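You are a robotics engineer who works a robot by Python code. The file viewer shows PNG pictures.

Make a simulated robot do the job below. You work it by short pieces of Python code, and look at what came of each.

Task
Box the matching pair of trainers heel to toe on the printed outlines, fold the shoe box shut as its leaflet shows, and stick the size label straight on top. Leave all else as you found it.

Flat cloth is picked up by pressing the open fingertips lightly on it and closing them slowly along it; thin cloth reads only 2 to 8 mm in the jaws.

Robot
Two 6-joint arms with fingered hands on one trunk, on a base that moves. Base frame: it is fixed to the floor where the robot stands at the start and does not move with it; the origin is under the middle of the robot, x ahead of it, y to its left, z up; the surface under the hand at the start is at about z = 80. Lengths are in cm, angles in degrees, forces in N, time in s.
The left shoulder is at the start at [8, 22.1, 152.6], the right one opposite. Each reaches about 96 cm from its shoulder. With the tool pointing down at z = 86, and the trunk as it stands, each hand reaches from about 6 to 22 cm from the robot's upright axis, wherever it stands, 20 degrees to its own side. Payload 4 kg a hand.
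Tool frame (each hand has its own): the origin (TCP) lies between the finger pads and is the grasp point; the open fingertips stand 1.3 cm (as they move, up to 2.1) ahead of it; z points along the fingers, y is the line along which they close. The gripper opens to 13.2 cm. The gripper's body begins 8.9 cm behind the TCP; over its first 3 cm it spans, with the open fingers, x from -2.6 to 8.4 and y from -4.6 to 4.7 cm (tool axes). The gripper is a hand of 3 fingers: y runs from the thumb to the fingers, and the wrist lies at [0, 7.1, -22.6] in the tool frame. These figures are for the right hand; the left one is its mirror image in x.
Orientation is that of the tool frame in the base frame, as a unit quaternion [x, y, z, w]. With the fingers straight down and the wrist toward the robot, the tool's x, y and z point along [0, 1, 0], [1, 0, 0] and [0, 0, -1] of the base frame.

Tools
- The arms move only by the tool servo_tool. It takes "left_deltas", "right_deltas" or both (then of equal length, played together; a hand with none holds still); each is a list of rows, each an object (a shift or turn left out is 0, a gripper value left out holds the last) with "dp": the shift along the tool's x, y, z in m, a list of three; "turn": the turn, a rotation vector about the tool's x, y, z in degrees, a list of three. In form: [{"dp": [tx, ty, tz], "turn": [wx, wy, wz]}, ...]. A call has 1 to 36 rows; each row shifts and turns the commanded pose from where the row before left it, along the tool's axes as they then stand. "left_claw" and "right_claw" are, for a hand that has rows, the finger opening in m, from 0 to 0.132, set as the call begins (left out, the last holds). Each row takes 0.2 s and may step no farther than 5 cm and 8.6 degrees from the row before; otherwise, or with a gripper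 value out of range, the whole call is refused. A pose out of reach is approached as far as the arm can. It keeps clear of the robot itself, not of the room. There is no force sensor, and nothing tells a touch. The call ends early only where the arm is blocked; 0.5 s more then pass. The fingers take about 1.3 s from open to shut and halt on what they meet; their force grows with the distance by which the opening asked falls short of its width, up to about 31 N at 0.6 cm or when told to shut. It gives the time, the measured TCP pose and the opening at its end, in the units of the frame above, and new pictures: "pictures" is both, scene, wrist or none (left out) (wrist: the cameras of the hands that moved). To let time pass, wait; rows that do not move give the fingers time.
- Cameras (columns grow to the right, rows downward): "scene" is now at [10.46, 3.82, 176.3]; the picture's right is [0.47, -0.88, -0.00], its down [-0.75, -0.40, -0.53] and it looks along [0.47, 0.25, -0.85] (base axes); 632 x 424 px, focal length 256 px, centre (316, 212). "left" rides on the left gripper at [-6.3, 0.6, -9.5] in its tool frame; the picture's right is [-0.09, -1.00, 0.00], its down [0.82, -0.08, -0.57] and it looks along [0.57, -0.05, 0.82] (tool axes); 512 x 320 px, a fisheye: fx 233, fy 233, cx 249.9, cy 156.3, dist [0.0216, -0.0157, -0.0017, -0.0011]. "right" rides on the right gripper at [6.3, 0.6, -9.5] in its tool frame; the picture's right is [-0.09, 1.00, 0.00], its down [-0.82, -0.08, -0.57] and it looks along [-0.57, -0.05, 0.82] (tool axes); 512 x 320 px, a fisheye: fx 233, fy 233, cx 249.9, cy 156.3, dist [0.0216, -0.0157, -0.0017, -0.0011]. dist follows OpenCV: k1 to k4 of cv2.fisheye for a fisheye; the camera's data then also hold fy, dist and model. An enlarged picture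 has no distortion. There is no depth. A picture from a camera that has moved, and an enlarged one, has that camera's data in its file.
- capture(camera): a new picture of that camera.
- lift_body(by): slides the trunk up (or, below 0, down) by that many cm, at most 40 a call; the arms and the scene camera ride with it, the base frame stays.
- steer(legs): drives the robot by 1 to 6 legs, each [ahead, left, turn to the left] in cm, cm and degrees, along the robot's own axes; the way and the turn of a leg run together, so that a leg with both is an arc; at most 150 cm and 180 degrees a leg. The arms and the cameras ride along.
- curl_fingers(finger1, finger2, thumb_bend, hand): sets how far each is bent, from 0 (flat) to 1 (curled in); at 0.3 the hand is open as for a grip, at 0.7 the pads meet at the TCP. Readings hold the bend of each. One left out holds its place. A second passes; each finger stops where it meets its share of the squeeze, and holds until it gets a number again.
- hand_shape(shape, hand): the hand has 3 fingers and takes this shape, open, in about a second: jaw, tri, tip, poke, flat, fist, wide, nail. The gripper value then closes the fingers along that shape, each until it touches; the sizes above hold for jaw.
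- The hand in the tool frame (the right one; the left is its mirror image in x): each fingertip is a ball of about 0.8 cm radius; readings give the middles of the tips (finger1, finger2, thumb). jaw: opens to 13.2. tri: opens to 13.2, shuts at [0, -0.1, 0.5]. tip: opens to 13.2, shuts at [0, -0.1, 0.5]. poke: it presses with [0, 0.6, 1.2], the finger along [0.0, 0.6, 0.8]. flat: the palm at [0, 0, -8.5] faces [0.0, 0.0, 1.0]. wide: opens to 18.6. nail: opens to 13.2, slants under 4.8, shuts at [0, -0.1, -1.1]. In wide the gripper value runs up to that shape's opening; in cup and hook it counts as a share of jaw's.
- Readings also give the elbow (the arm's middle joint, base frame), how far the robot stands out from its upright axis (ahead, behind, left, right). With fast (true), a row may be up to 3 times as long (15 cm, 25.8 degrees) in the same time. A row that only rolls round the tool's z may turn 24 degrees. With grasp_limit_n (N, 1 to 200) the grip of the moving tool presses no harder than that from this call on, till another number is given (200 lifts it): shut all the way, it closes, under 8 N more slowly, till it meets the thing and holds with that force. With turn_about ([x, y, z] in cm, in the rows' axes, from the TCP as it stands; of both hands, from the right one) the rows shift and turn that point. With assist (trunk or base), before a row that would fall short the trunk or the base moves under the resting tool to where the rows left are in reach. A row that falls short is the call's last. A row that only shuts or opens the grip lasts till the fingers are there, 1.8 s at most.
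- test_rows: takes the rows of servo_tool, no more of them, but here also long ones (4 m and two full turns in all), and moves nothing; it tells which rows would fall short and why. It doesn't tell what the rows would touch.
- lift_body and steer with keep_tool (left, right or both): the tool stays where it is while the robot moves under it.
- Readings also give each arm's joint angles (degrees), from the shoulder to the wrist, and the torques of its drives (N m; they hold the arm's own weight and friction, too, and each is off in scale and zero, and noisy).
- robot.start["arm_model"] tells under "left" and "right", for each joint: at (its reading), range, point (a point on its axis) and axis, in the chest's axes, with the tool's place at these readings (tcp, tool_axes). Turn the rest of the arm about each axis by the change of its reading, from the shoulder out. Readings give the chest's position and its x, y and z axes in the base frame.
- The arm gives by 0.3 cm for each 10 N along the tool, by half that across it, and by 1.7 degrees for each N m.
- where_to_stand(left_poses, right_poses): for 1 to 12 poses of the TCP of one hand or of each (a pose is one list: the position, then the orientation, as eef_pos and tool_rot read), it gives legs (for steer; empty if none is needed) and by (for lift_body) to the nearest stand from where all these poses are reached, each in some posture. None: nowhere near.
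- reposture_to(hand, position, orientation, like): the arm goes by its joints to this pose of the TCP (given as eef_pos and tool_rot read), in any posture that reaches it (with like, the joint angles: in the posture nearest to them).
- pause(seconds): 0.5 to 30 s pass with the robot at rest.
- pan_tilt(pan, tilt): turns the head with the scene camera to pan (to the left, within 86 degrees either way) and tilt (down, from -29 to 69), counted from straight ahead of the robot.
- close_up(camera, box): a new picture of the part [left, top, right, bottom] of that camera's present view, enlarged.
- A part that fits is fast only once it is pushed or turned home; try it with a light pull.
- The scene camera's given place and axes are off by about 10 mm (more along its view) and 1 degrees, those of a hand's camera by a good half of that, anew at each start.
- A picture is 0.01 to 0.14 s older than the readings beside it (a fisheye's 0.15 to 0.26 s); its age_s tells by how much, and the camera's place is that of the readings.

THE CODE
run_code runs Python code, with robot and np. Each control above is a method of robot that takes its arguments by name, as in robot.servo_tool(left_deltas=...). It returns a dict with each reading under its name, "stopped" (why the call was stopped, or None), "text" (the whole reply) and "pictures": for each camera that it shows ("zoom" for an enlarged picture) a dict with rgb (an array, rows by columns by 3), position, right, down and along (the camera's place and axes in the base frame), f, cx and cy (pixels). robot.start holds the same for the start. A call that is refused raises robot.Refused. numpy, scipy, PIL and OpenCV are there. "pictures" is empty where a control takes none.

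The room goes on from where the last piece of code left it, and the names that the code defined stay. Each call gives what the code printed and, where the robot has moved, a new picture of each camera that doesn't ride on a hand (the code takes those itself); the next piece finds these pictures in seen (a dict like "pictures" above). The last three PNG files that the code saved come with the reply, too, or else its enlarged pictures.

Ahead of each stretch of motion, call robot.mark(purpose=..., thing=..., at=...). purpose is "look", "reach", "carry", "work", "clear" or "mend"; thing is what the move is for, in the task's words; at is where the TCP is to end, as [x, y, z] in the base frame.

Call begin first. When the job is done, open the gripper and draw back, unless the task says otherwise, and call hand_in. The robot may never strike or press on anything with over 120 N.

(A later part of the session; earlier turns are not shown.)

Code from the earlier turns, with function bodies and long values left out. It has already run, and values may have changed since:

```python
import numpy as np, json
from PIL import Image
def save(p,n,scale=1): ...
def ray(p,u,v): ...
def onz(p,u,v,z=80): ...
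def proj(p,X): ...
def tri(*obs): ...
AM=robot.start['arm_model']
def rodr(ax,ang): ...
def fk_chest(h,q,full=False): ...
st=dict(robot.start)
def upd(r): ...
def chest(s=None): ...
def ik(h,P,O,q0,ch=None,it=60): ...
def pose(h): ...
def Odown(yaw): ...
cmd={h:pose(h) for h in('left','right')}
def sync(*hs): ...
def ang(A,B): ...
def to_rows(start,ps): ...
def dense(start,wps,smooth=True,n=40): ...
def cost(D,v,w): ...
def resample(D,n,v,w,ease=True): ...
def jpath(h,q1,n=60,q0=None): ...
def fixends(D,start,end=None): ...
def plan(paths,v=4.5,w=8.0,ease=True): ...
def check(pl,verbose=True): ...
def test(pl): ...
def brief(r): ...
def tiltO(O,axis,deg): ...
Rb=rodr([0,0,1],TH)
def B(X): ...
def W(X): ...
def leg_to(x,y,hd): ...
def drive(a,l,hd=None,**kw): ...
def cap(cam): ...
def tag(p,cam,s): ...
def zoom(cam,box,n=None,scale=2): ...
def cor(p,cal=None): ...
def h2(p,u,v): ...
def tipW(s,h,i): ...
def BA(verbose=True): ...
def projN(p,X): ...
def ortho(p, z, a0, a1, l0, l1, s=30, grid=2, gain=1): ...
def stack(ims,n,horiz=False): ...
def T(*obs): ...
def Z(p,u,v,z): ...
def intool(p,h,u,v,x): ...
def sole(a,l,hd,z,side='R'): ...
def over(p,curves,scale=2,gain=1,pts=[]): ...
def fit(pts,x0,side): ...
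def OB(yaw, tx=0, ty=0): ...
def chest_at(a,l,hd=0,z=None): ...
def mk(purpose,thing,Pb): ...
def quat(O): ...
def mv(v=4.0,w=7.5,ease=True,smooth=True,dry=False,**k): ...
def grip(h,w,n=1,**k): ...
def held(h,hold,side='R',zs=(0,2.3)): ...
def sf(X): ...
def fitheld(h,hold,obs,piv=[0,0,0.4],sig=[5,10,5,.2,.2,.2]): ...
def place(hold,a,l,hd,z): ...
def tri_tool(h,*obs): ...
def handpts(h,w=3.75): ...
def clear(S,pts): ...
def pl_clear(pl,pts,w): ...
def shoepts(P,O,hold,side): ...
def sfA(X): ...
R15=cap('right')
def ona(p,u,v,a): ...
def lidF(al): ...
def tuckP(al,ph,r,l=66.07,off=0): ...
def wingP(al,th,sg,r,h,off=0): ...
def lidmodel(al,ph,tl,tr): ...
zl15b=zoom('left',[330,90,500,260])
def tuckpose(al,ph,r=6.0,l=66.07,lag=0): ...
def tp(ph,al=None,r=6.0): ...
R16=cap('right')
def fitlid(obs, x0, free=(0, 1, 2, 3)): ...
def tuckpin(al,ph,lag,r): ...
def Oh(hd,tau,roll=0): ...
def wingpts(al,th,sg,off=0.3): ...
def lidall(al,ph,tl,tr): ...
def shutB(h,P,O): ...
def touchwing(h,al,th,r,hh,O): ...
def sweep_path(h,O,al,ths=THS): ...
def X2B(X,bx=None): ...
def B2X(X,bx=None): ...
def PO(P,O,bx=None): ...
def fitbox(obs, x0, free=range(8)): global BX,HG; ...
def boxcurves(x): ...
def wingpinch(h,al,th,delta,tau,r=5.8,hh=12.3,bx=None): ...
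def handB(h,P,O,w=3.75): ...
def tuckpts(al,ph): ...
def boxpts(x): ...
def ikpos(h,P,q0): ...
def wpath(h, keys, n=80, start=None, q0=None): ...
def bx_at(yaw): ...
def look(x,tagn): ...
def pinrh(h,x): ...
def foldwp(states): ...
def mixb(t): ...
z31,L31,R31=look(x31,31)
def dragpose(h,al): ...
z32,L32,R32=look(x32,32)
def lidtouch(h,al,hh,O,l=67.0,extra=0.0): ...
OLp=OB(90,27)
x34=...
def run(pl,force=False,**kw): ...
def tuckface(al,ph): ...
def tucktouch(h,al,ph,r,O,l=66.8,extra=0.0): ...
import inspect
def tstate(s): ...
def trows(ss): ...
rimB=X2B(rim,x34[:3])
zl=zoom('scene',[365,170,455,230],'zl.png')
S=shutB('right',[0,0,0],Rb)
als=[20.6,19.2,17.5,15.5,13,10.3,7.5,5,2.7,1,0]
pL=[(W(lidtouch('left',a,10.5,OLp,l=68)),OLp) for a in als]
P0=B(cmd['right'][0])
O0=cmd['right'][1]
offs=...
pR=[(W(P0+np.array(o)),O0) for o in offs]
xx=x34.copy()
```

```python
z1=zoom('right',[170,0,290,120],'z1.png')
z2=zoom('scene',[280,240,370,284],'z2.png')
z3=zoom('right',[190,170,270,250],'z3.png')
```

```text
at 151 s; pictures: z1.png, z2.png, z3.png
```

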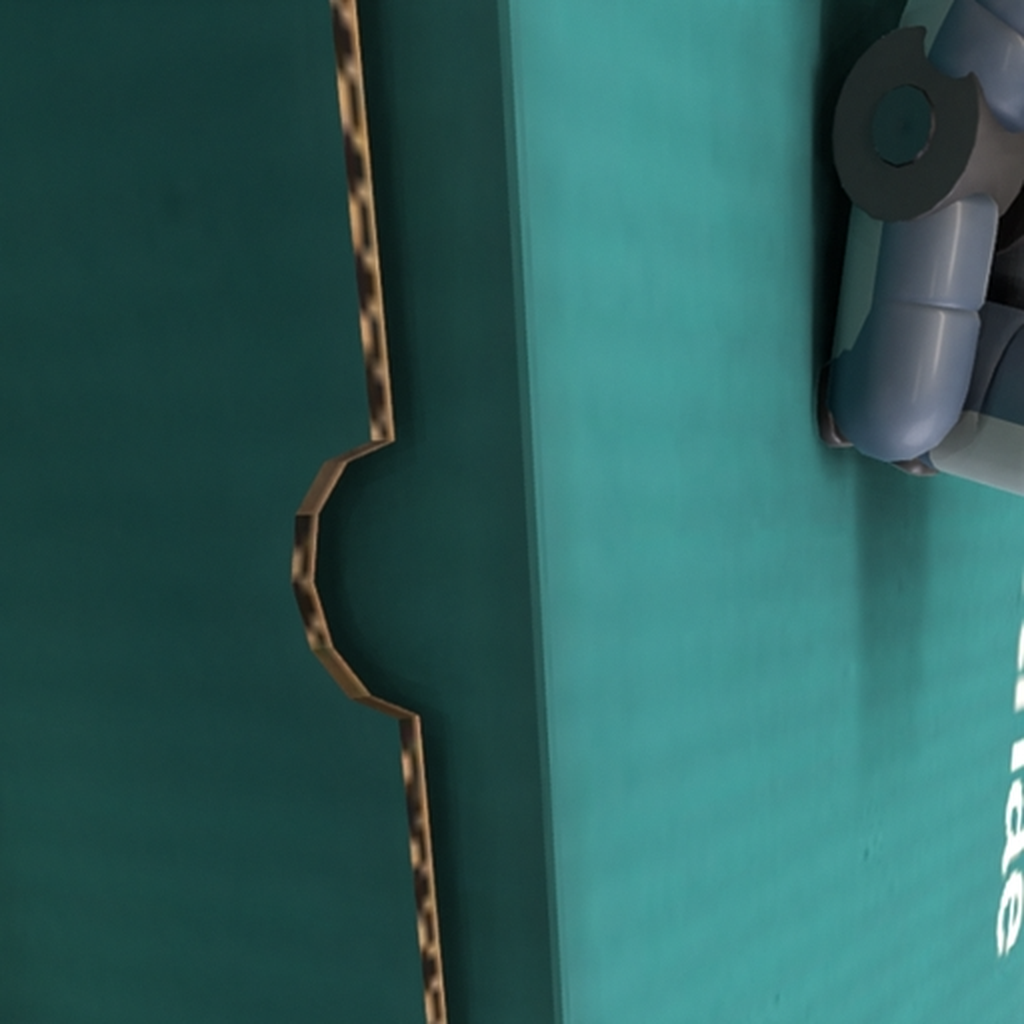

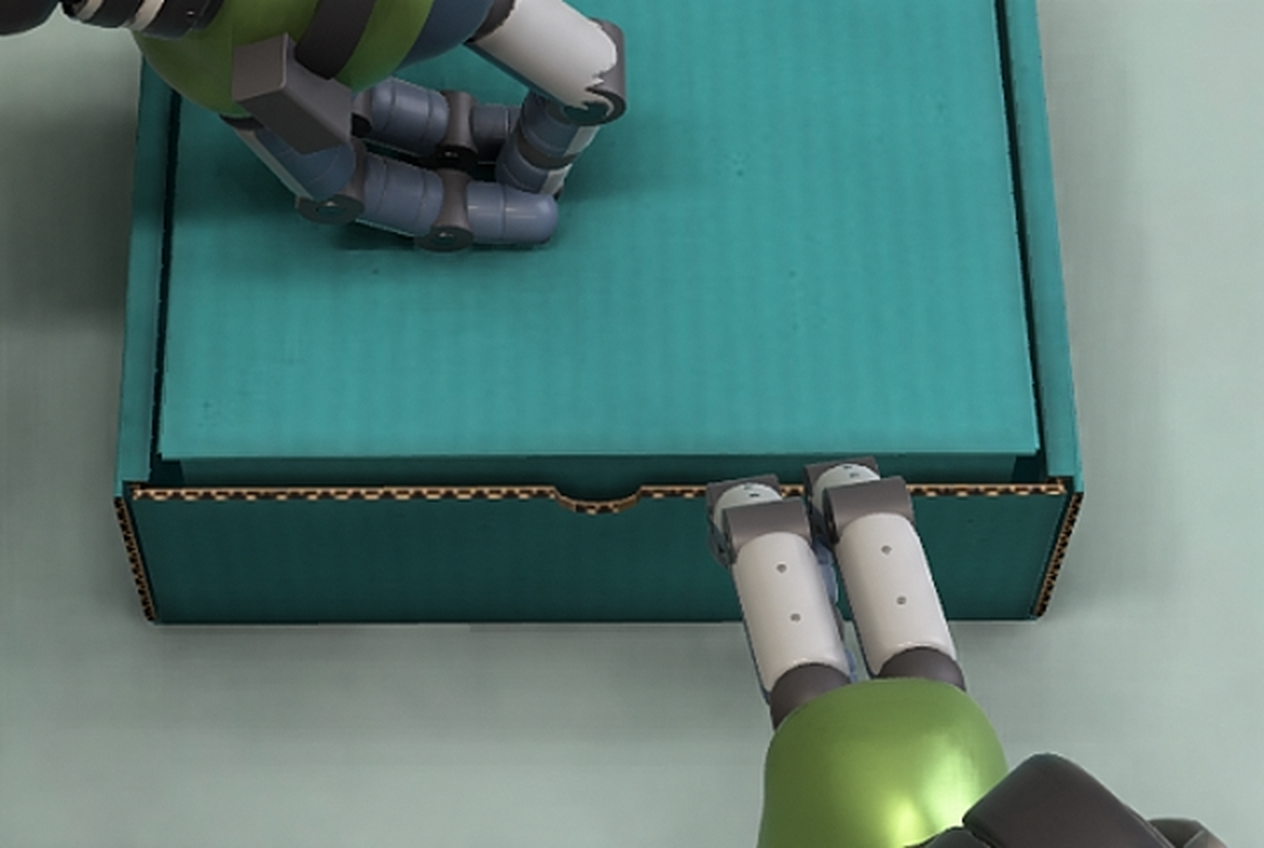

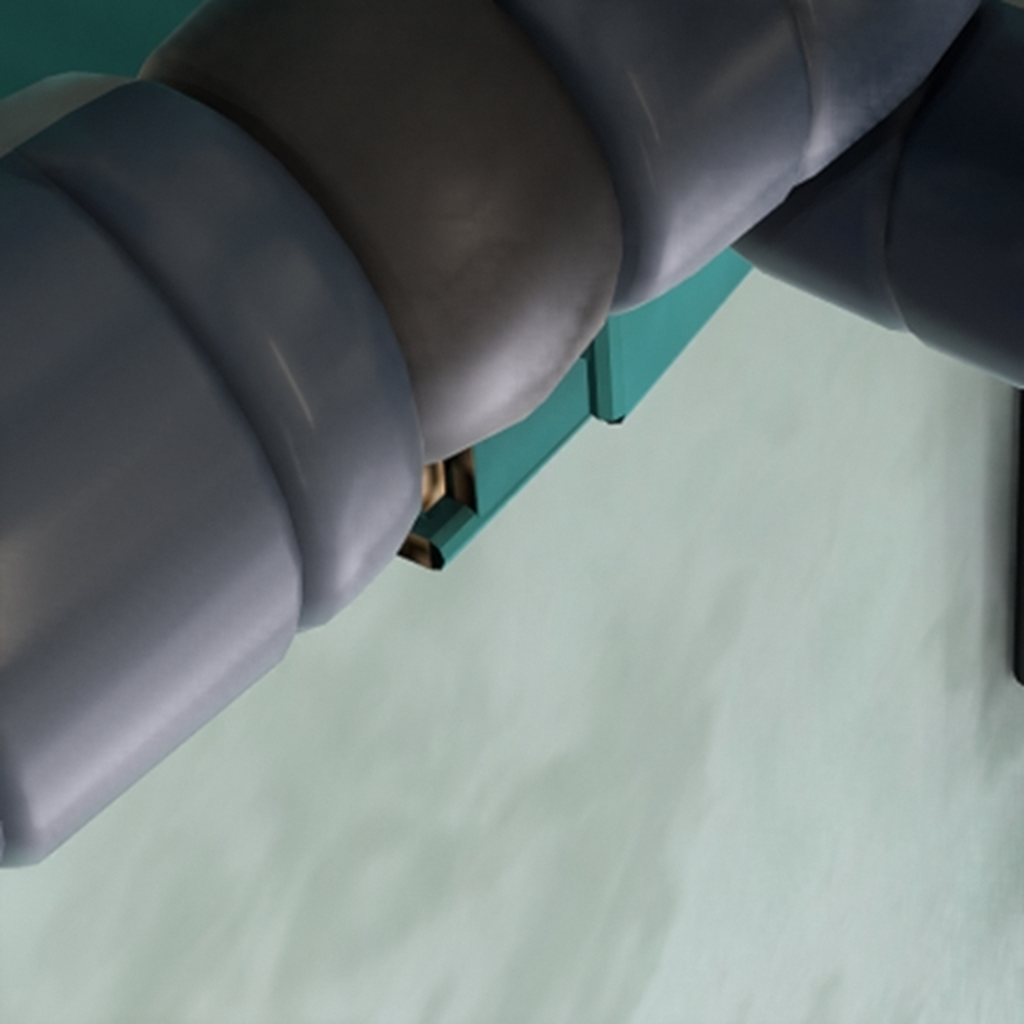

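```python
print('lid corner',T(h2(z3,621,420),h2(z2,1038,453)))
print('side top front outer',T(h2(z3,478,512),h2(z2,1076,477)))
print('notch right',T(h2(z1,410,718),h2(z2,637,491)),'notch left',T(h2(z1,382,440),h2(z2,559,492)))
z4=zoom('scene',[280,210,370,254],'z4.png')
```

```text
lid corner (array([41.56, 52.57, 90.32]), [0.15, 0.15])
side top front outer (array([41.31, 51.5 , 89.23]), [0.18, 0.18])
notch right (array([41.5 , 62.6 , 88.67]), [0.11, 0.11]) notch left (array([41.57, 64.78, 88.57]), [0.08, 0.08])
at 153 s; pictures: z4.png
```

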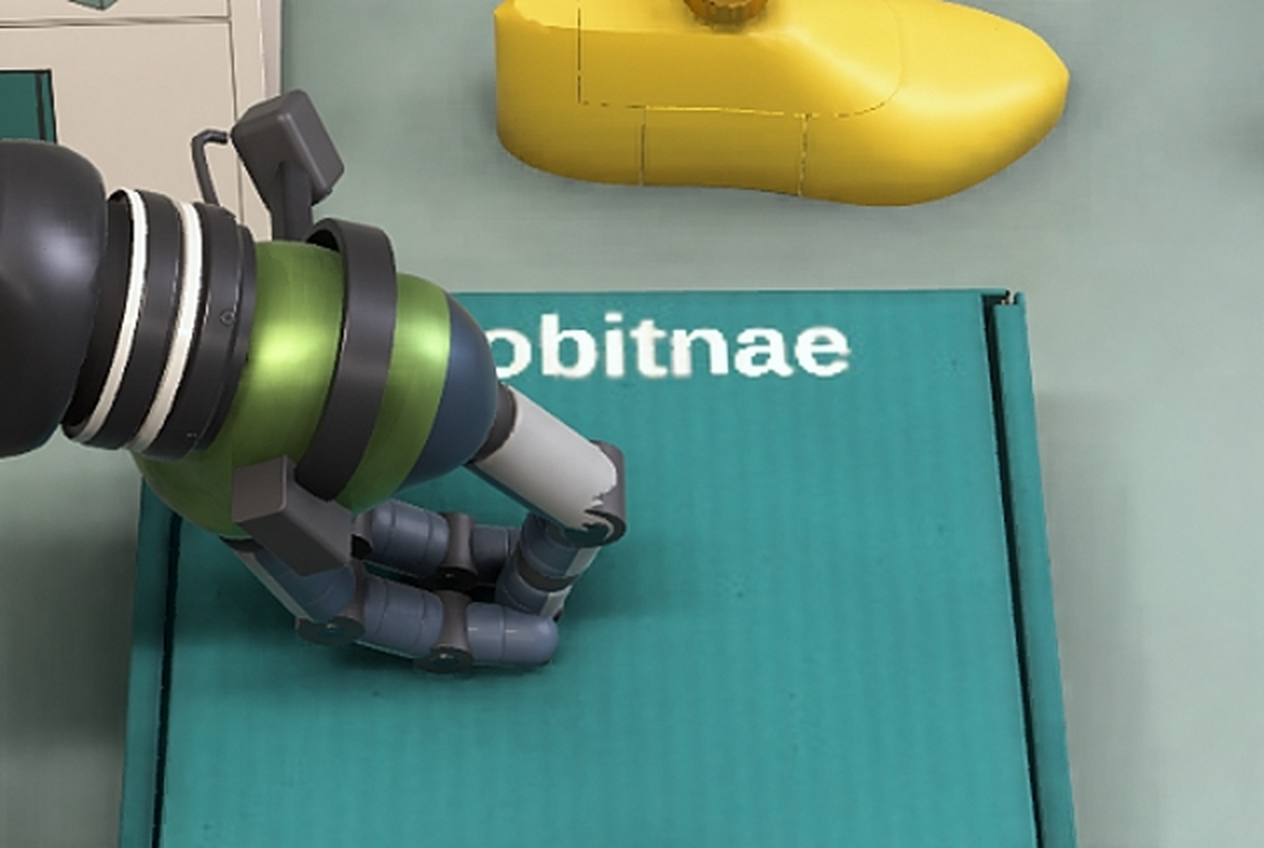

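```python
pL=[(W(lidtouch('left',a,10.5,OLp,l=68)),OLp) for a in (-1.2,-2.5,-3.5,-4)]
print(B(pL[-1][0]))
t0=np.array(st['left_joint torques'])
mk('work','lid of the shoe box',B(pL[-1][0]))
r=run({'left':pL})
print(t0,st['left_joint torques'],st['left_fingertips'])
z1=zoom('right',[170,0,290,120],'z1.png')
z2=zoom('scene',[280,240,370,284],'z2.png')
z3=zoom('right',[190,170,270,250],'z3.png')
```

```text
[49.16 65.46 90.49]
t 154.6 stopped None | l: [27.01 77.38 90.96] err [0.1  0.06 0.47] 0.2deg w 0.0 | r: [17.97 68.07 93.94] err [-0.05 -0.05 -0.03] 0.1deg w 0.0 | chest z 152.67
[-0.88 12.59 -0.08  3.16  0.31  0.05 -0.09] [-1.3, 9.17, 0.4, 1.15, -0.4, 0.09, -0.22] [[-1.26, 0.03, 0.39], [1.2, 0.13, 0.19], [0.04, -0.03, 0.07]]
at 158 s; pictures: scene, z1.png, z2.png, z3.png
```

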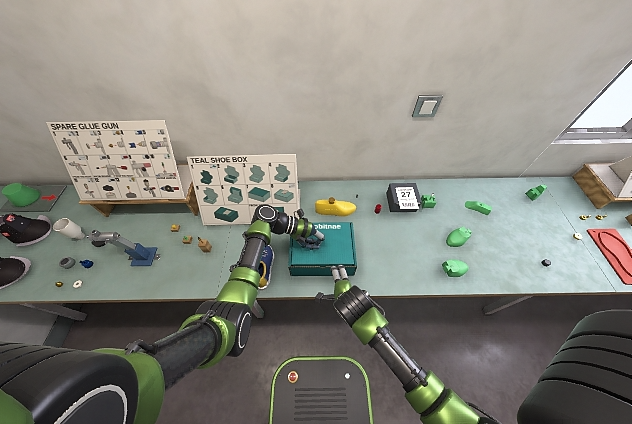

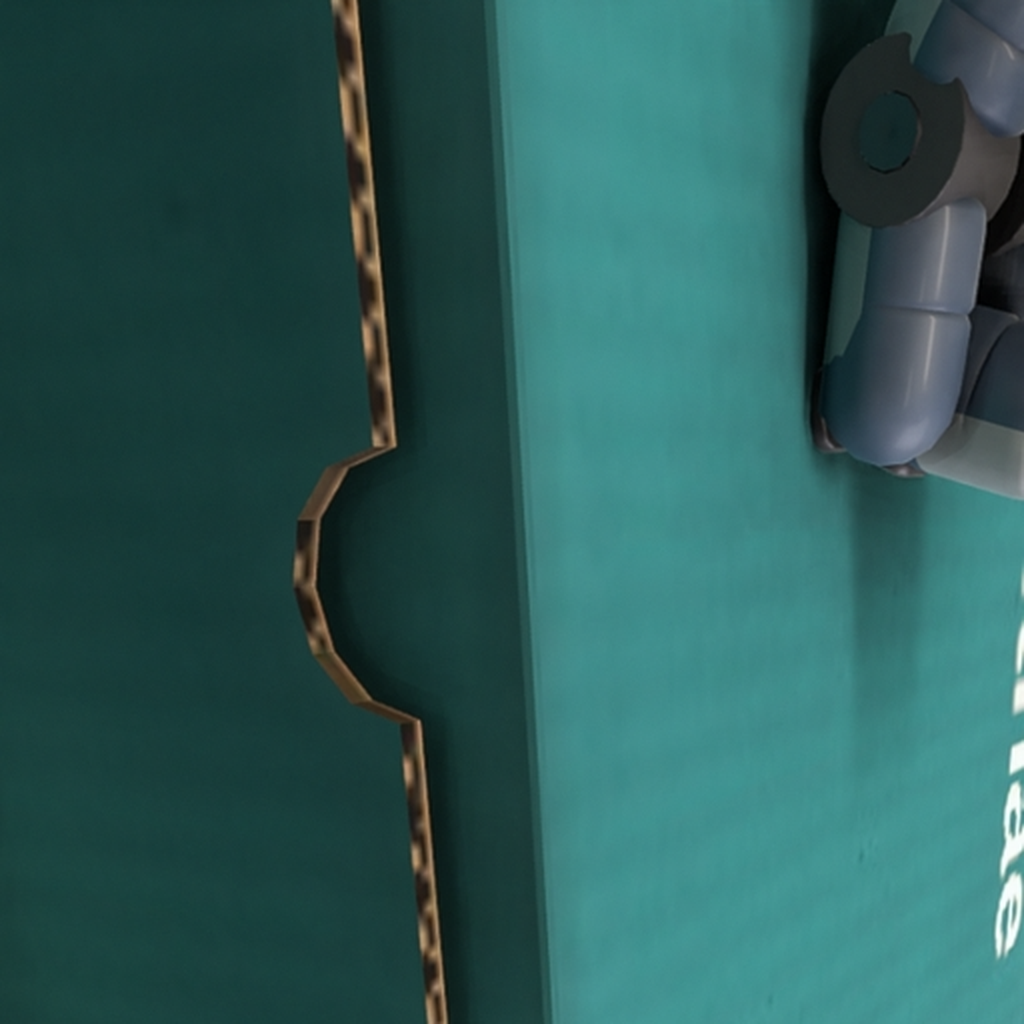

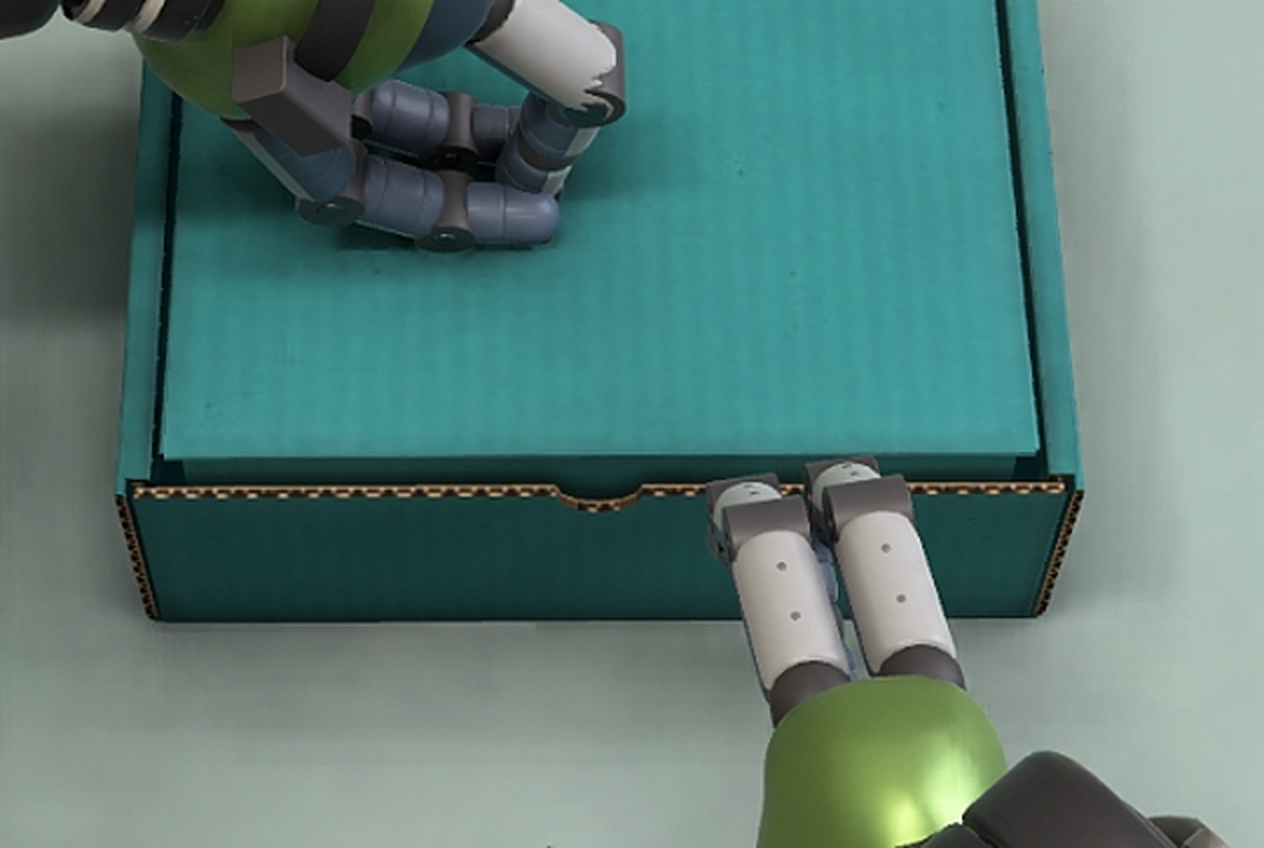

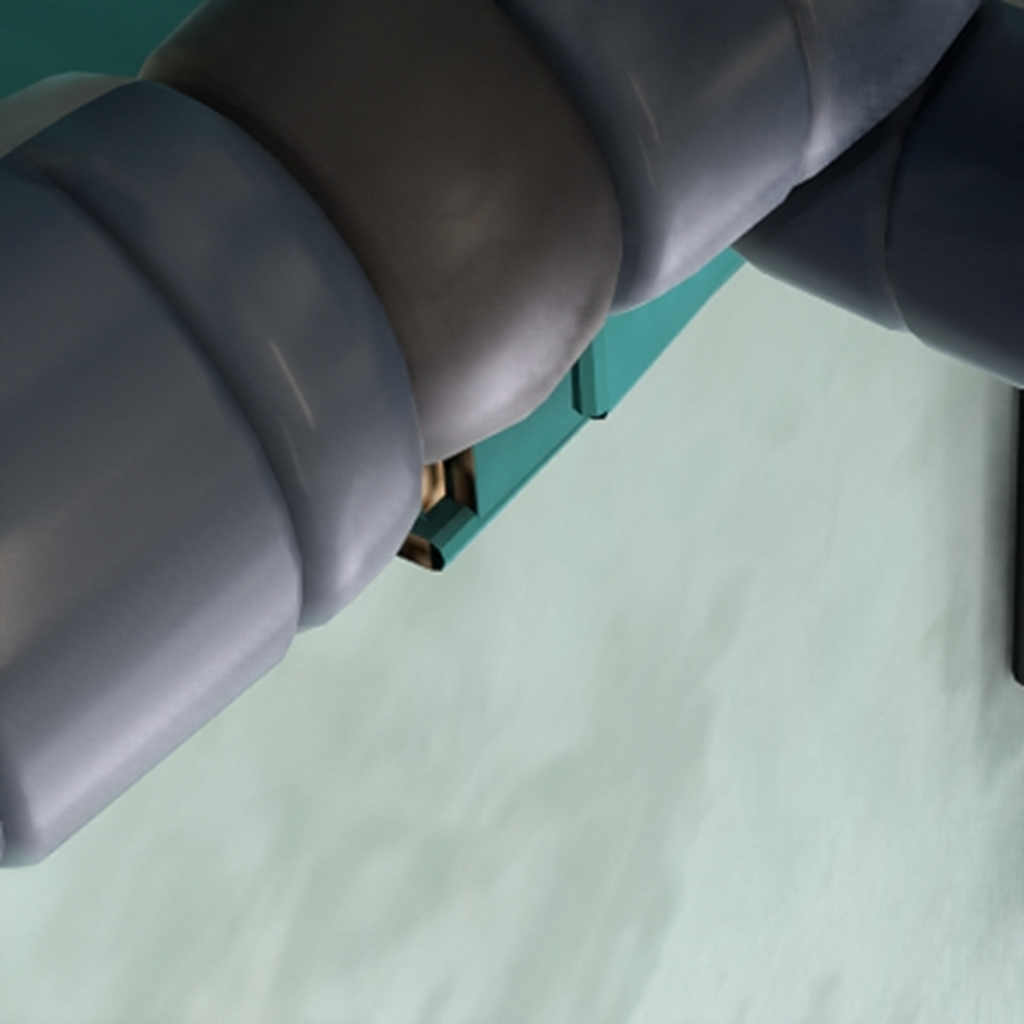

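```python
y1=zoom('left',[360,0,450,70],'y1.png')
y2=zoom('left',[330,100,420,190],'y2.png')
y3=zoom('left',[20,0,200,280],'y3.png')
```

```text
at 162 s; pictures: y1.png, y2.png, y3.png
```

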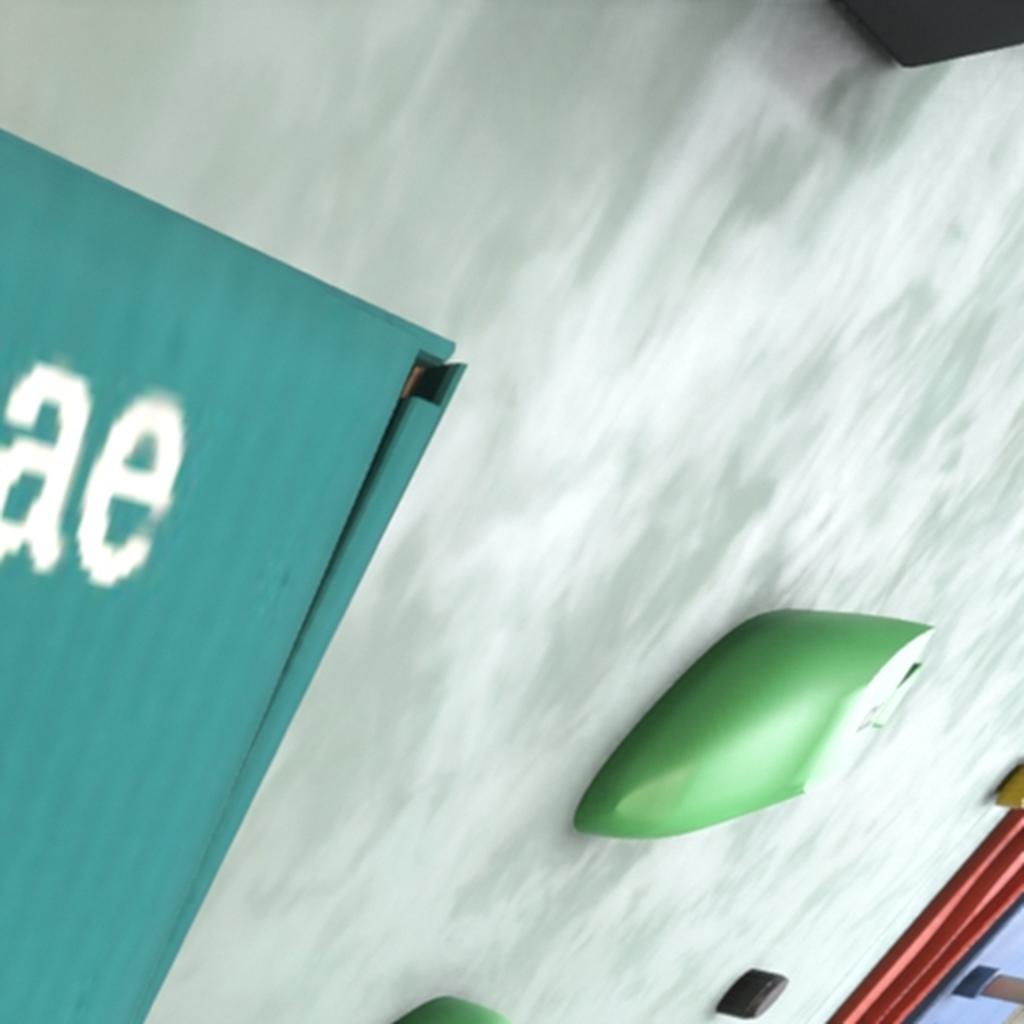

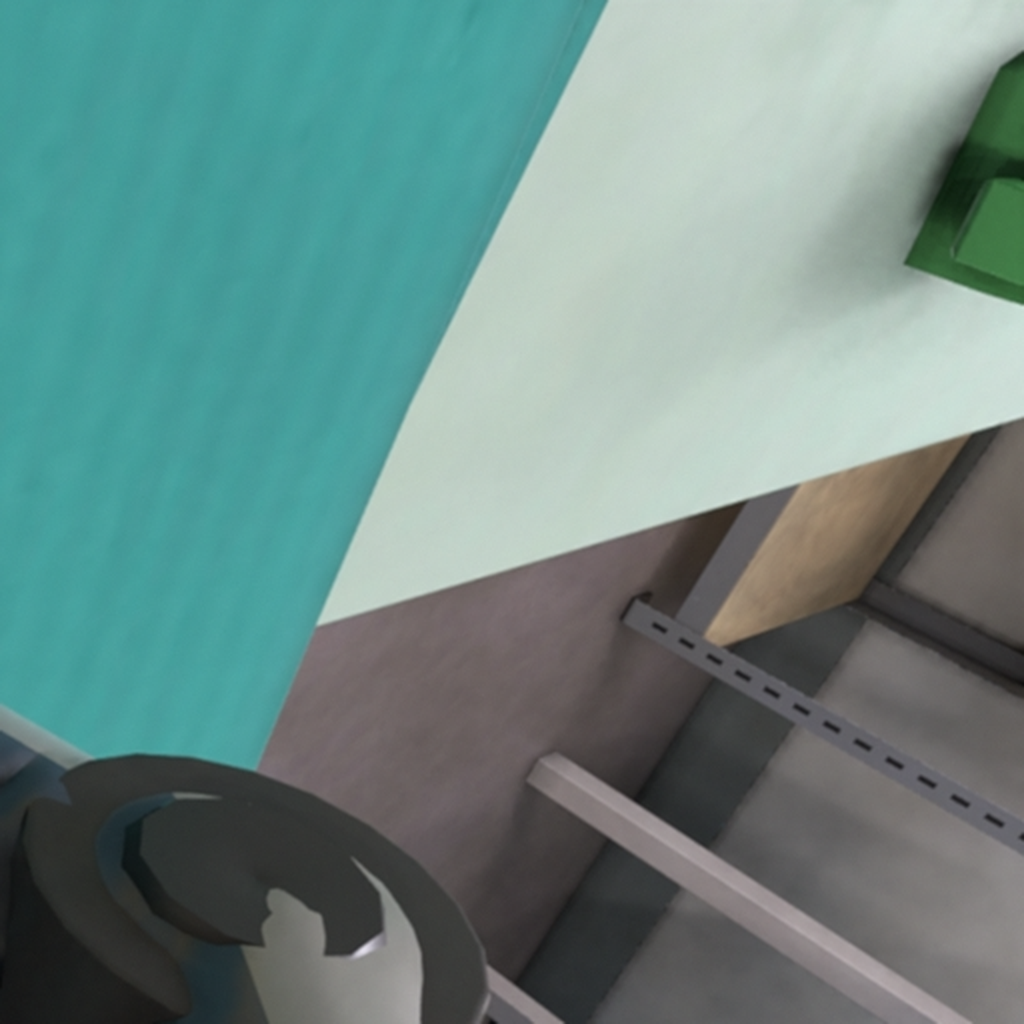

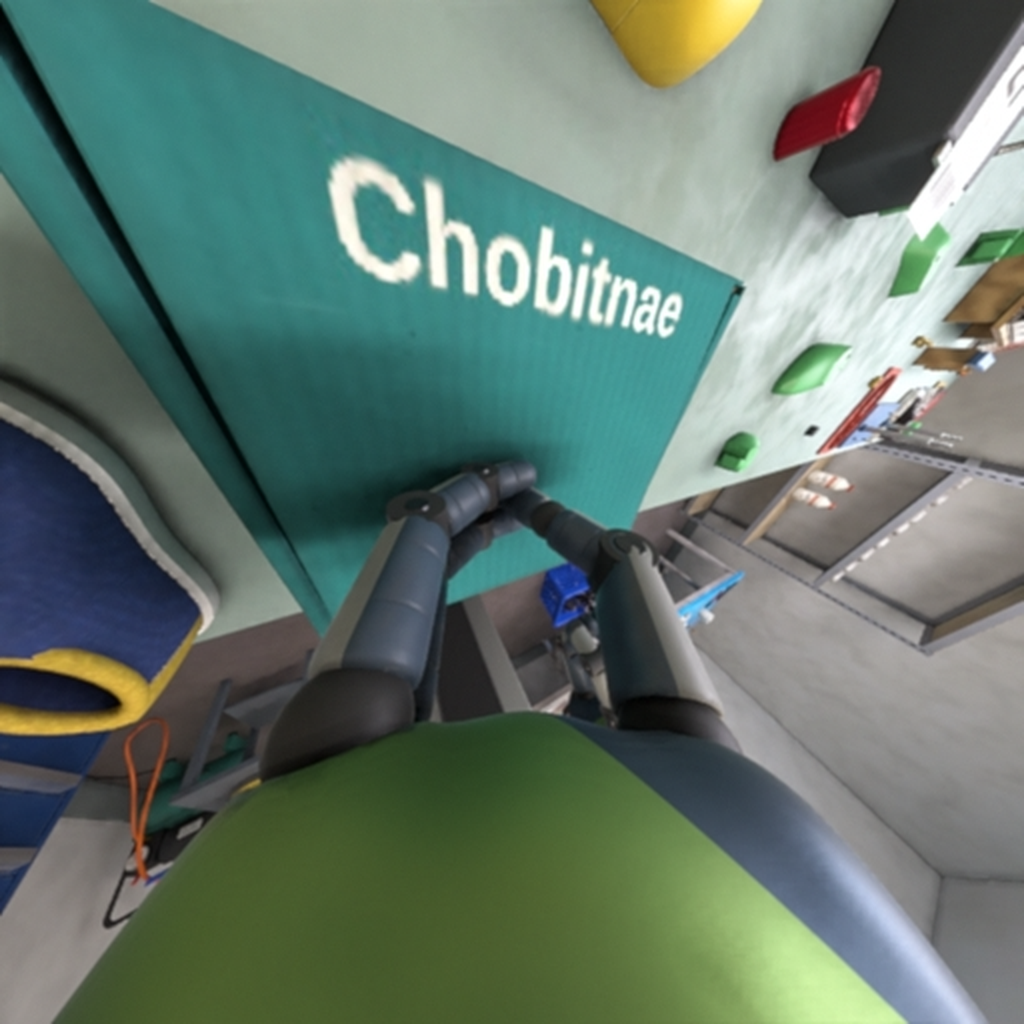

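```python
import os,glob
pics=[(k,v) for k,v in globals().items() if isinstance(v,dict) and 'rgb' in v]
for k,v in pics:
    print(k,[ (kk,v[kk]) for kk in v if kk in('cam','camera')], v['rgb'].shape, np.round(B(v['position']),1), round(v['f']), v.get('st',{}).get('clock') if isinstance(v.get('st',None),dict) else list(v.keys())[-3:])
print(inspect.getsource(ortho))
```

```text
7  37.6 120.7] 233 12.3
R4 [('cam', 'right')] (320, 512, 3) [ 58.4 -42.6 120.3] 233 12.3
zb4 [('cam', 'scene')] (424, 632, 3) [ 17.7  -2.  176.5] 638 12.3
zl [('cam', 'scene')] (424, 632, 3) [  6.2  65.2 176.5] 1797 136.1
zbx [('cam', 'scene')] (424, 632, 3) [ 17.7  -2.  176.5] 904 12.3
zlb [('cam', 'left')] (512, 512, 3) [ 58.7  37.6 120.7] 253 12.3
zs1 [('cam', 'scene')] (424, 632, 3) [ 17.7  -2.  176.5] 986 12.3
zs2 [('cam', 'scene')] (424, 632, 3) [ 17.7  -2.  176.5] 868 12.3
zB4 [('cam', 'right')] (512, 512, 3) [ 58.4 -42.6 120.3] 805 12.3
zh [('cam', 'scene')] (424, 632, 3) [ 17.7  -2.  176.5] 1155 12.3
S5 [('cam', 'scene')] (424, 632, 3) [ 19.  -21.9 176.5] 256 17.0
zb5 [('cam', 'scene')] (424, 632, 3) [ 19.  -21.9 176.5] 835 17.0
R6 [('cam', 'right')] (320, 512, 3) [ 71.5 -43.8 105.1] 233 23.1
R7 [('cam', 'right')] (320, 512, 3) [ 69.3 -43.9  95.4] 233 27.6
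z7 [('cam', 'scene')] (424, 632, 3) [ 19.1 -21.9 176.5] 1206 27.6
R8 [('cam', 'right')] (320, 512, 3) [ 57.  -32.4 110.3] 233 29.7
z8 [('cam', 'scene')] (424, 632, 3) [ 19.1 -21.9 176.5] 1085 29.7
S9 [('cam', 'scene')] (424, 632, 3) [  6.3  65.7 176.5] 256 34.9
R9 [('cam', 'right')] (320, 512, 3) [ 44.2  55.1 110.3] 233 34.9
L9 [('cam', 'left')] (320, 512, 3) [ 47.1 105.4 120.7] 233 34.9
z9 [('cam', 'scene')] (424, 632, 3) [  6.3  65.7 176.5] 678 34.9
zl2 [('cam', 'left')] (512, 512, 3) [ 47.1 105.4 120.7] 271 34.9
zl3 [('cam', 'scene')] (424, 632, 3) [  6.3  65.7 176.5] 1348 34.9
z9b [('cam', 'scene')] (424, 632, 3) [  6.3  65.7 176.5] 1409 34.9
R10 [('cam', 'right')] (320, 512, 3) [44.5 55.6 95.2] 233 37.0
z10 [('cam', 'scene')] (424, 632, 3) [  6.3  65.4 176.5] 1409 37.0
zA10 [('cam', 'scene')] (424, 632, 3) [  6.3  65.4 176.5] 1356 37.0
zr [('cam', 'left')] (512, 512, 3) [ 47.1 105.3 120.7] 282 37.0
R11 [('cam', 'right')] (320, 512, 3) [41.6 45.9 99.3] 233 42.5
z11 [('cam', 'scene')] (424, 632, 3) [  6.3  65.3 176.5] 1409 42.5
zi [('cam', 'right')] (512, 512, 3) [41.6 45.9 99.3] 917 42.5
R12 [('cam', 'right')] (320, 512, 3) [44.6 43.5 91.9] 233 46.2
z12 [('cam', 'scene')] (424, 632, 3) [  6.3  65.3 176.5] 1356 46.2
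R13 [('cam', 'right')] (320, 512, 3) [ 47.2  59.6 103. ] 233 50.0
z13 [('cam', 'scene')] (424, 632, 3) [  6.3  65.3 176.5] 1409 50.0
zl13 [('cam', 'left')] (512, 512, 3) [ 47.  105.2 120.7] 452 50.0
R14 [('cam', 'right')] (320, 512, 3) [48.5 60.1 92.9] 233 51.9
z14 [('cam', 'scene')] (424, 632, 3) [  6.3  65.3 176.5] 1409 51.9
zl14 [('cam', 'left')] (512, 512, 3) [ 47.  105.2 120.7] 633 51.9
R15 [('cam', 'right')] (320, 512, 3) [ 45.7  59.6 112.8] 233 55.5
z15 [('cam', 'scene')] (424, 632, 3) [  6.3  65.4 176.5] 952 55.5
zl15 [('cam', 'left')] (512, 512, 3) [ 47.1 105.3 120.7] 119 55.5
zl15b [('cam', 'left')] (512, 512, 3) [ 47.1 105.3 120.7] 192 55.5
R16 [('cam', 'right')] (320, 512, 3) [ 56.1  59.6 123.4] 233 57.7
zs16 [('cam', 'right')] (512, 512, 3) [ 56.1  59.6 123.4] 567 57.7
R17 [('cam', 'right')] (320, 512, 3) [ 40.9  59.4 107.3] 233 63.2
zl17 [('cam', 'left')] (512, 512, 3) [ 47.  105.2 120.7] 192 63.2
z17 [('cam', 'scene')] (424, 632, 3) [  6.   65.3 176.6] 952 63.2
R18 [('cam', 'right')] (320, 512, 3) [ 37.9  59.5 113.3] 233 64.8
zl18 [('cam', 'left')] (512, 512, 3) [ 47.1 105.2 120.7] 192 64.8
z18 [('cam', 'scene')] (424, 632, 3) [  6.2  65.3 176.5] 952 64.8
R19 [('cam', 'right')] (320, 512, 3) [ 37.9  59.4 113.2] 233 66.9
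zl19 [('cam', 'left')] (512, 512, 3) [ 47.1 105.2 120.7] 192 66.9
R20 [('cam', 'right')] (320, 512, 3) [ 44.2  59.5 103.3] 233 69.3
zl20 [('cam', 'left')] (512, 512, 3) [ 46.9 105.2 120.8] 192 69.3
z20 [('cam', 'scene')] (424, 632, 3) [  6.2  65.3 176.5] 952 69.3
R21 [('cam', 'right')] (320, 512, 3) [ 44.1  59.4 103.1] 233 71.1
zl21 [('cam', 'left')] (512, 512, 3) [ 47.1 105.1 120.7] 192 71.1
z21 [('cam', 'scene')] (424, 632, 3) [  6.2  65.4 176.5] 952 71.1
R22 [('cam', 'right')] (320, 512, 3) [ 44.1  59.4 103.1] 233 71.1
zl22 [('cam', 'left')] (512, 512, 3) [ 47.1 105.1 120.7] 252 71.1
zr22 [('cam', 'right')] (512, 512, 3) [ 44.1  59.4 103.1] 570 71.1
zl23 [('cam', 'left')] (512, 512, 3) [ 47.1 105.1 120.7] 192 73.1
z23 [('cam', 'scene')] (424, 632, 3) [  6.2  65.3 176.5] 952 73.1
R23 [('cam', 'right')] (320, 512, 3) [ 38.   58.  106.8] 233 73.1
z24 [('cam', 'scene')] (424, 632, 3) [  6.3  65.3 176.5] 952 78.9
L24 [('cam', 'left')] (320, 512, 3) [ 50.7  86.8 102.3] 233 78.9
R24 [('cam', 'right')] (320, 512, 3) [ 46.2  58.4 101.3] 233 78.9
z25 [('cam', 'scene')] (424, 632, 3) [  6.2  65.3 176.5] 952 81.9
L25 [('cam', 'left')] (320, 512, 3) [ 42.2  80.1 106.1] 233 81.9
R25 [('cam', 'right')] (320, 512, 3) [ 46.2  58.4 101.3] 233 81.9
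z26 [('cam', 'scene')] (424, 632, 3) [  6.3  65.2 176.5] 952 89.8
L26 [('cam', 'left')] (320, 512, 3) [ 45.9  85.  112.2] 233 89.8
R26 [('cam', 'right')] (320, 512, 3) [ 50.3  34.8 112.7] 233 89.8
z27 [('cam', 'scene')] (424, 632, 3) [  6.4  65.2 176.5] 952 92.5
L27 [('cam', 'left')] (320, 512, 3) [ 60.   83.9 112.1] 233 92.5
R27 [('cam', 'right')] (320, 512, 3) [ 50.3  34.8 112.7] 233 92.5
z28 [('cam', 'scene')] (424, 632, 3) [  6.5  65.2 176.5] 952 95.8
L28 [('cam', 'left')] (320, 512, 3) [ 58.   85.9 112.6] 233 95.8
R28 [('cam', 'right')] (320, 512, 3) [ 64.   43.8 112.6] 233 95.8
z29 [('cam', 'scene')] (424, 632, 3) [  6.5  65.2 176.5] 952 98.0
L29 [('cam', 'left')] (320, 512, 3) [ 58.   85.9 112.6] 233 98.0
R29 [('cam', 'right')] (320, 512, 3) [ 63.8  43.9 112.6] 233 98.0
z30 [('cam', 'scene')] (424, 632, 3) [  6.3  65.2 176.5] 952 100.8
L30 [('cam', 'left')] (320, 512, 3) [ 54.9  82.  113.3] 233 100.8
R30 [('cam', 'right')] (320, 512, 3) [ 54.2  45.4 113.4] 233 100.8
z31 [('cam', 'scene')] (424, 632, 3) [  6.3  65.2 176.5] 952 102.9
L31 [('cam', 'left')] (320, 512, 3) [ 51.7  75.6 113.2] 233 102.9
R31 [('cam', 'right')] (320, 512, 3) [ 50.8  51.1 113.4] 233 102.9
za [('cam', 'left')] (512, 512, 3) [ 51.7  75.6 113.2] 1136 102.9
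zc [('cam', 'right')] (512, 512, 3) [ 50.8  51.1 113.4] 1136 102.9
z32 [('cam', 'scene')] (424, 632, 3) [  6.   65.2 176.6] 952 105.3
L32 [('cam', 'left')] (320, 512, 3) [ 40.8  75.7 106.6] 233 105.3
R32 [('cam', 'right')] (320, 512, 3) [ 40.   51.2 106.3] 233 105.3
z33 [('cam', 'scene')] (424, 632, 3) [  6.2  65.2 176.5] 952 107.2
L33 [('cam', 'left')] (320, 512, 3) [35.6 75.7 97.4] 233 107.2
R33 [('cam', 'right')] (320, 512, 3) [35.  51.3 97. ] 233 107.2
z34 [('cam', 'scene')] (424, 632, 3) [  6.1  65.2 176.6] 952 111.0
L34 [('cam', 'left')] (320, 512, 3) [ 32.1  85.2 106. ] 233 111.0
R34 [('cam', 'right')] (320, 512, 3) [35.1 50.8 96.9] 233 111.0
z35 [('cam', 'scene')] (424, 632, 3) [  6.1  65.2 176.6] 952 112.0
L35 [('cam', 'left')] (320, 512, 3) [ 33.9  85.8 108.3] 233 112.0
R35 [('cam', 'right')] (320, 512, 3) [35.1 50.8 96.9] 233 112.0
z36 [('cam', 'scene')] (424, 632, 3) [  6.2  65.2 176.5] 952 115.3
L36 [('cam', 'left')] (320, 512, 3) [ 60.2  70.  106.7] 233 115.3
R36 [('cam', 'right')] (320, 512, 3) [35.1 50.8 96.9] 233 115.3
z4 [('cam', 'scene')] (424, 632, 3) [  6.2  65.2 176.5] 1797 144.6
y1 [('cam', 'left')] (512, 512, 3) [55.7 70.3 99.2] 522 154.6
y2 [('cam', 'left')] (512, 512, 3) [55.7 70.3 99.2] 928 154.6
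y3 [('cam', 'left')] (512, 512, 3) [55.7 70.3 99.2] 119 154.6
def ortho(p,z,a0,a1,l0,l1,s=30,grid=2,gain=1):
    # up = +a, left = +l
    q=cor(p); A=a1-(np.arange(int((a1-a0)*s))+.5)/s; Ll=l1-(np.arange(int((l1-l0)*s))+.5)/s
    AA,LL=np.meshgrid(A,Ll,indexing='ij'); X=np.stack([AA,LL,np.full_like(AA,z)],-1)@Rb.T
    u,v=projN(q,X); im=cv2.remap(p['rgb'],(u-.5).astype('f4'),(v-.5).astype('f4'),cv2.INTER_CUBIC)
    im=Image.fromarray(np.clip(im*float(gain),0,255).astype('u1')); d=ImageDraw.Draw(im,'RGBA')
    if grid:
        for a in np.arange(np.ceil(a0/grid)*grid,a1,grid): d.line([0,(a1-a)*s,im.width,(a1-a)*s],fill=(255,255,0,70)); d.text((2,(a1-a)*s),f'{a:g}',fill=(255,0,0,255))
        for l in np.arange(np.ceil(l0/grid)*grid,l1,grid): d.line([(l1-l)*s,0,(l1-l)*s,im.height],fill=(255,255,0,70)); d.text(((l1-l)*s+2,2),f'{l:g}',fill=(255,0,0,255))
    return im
at 162 s; pictures: none, as the robot has not moved
```

```python
def show(p,n,g=1.0,s=2):
    im=Image.fromarray(np.clip(p['rgb']*float(g),0,255).astype('u1')); im.resize((im.width*s,im.height*s),Image.LANCZOS).save(n)
show(R32,'a.png',1.8); show(L32,'b.png',1.8); show(z31,'c.png',1.5)
```

```text
at 162 s; pictures: a.png, b.png, c.png
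```

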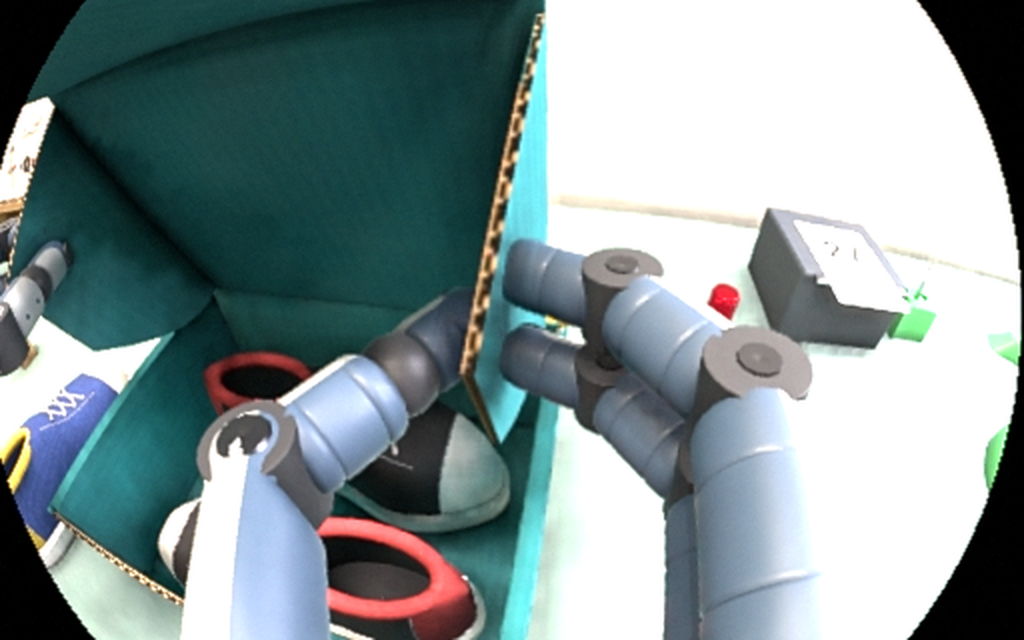

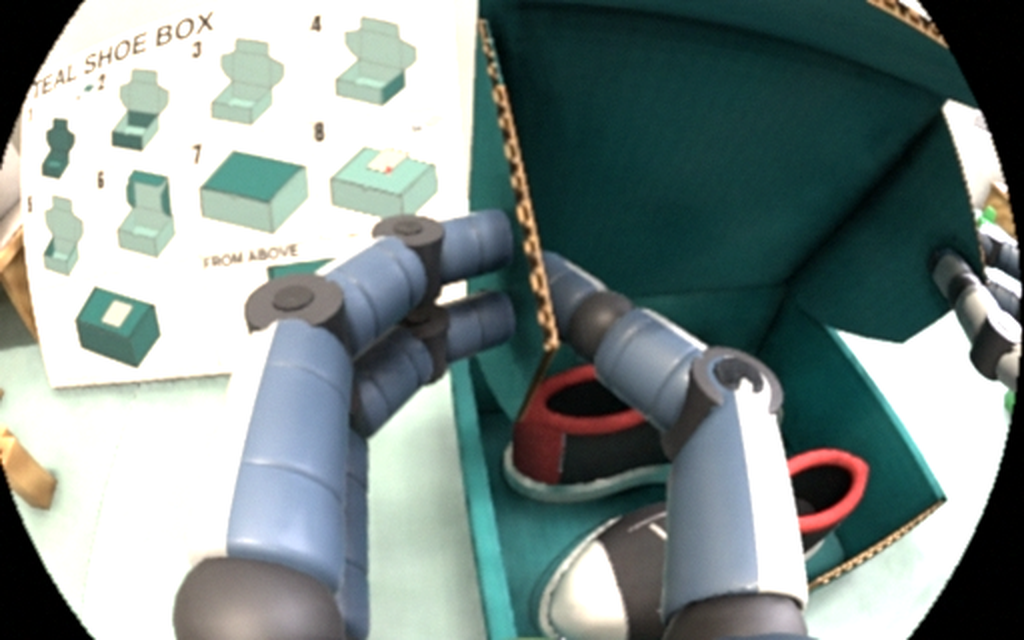

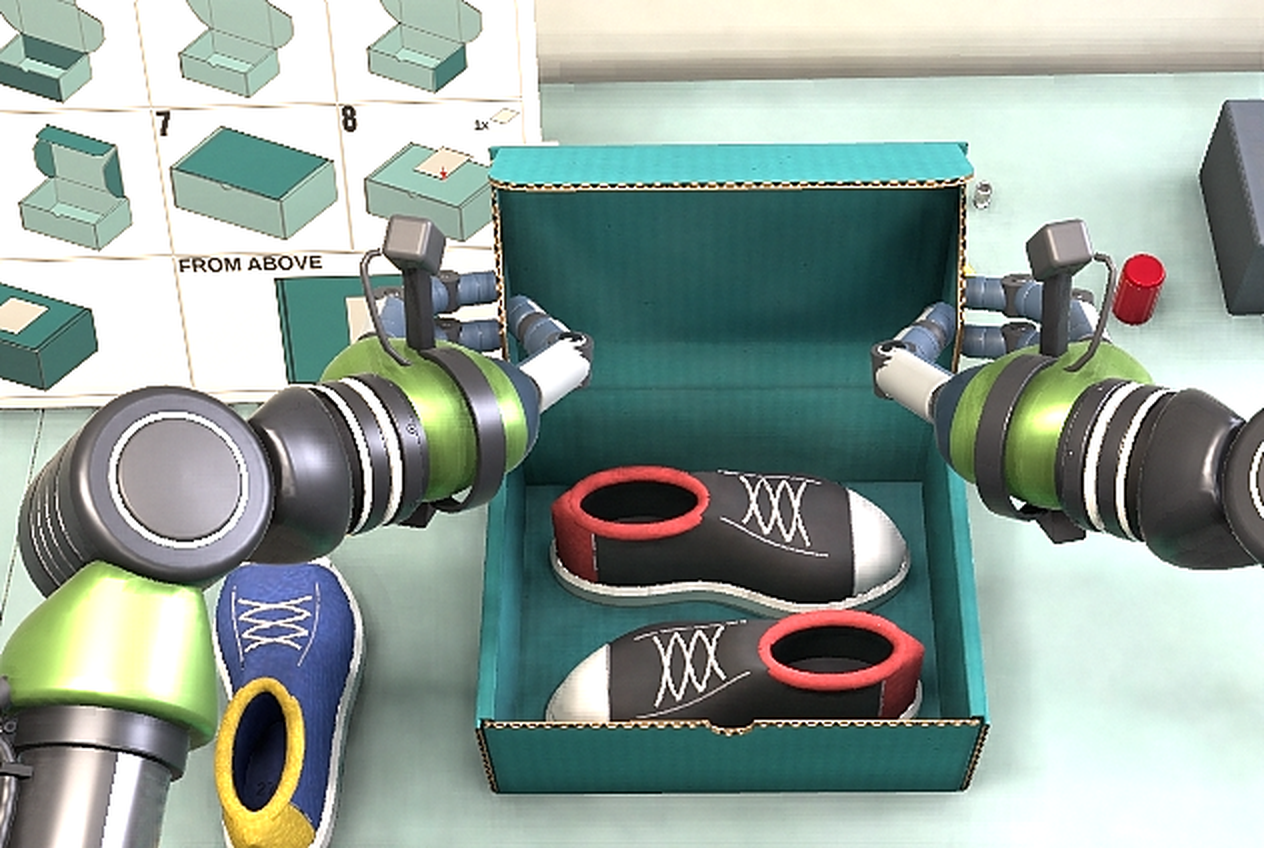

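```python
show(R15,'a.png',1.6); show(R16,'b.png',1.6); show(zl15b,'c.png',1.6)
print(T(h2(R32,466,585),h2(z32,0,0)) if False else '')
```

```text
at 162 s; pictures: a.png, b.png, c.png
```

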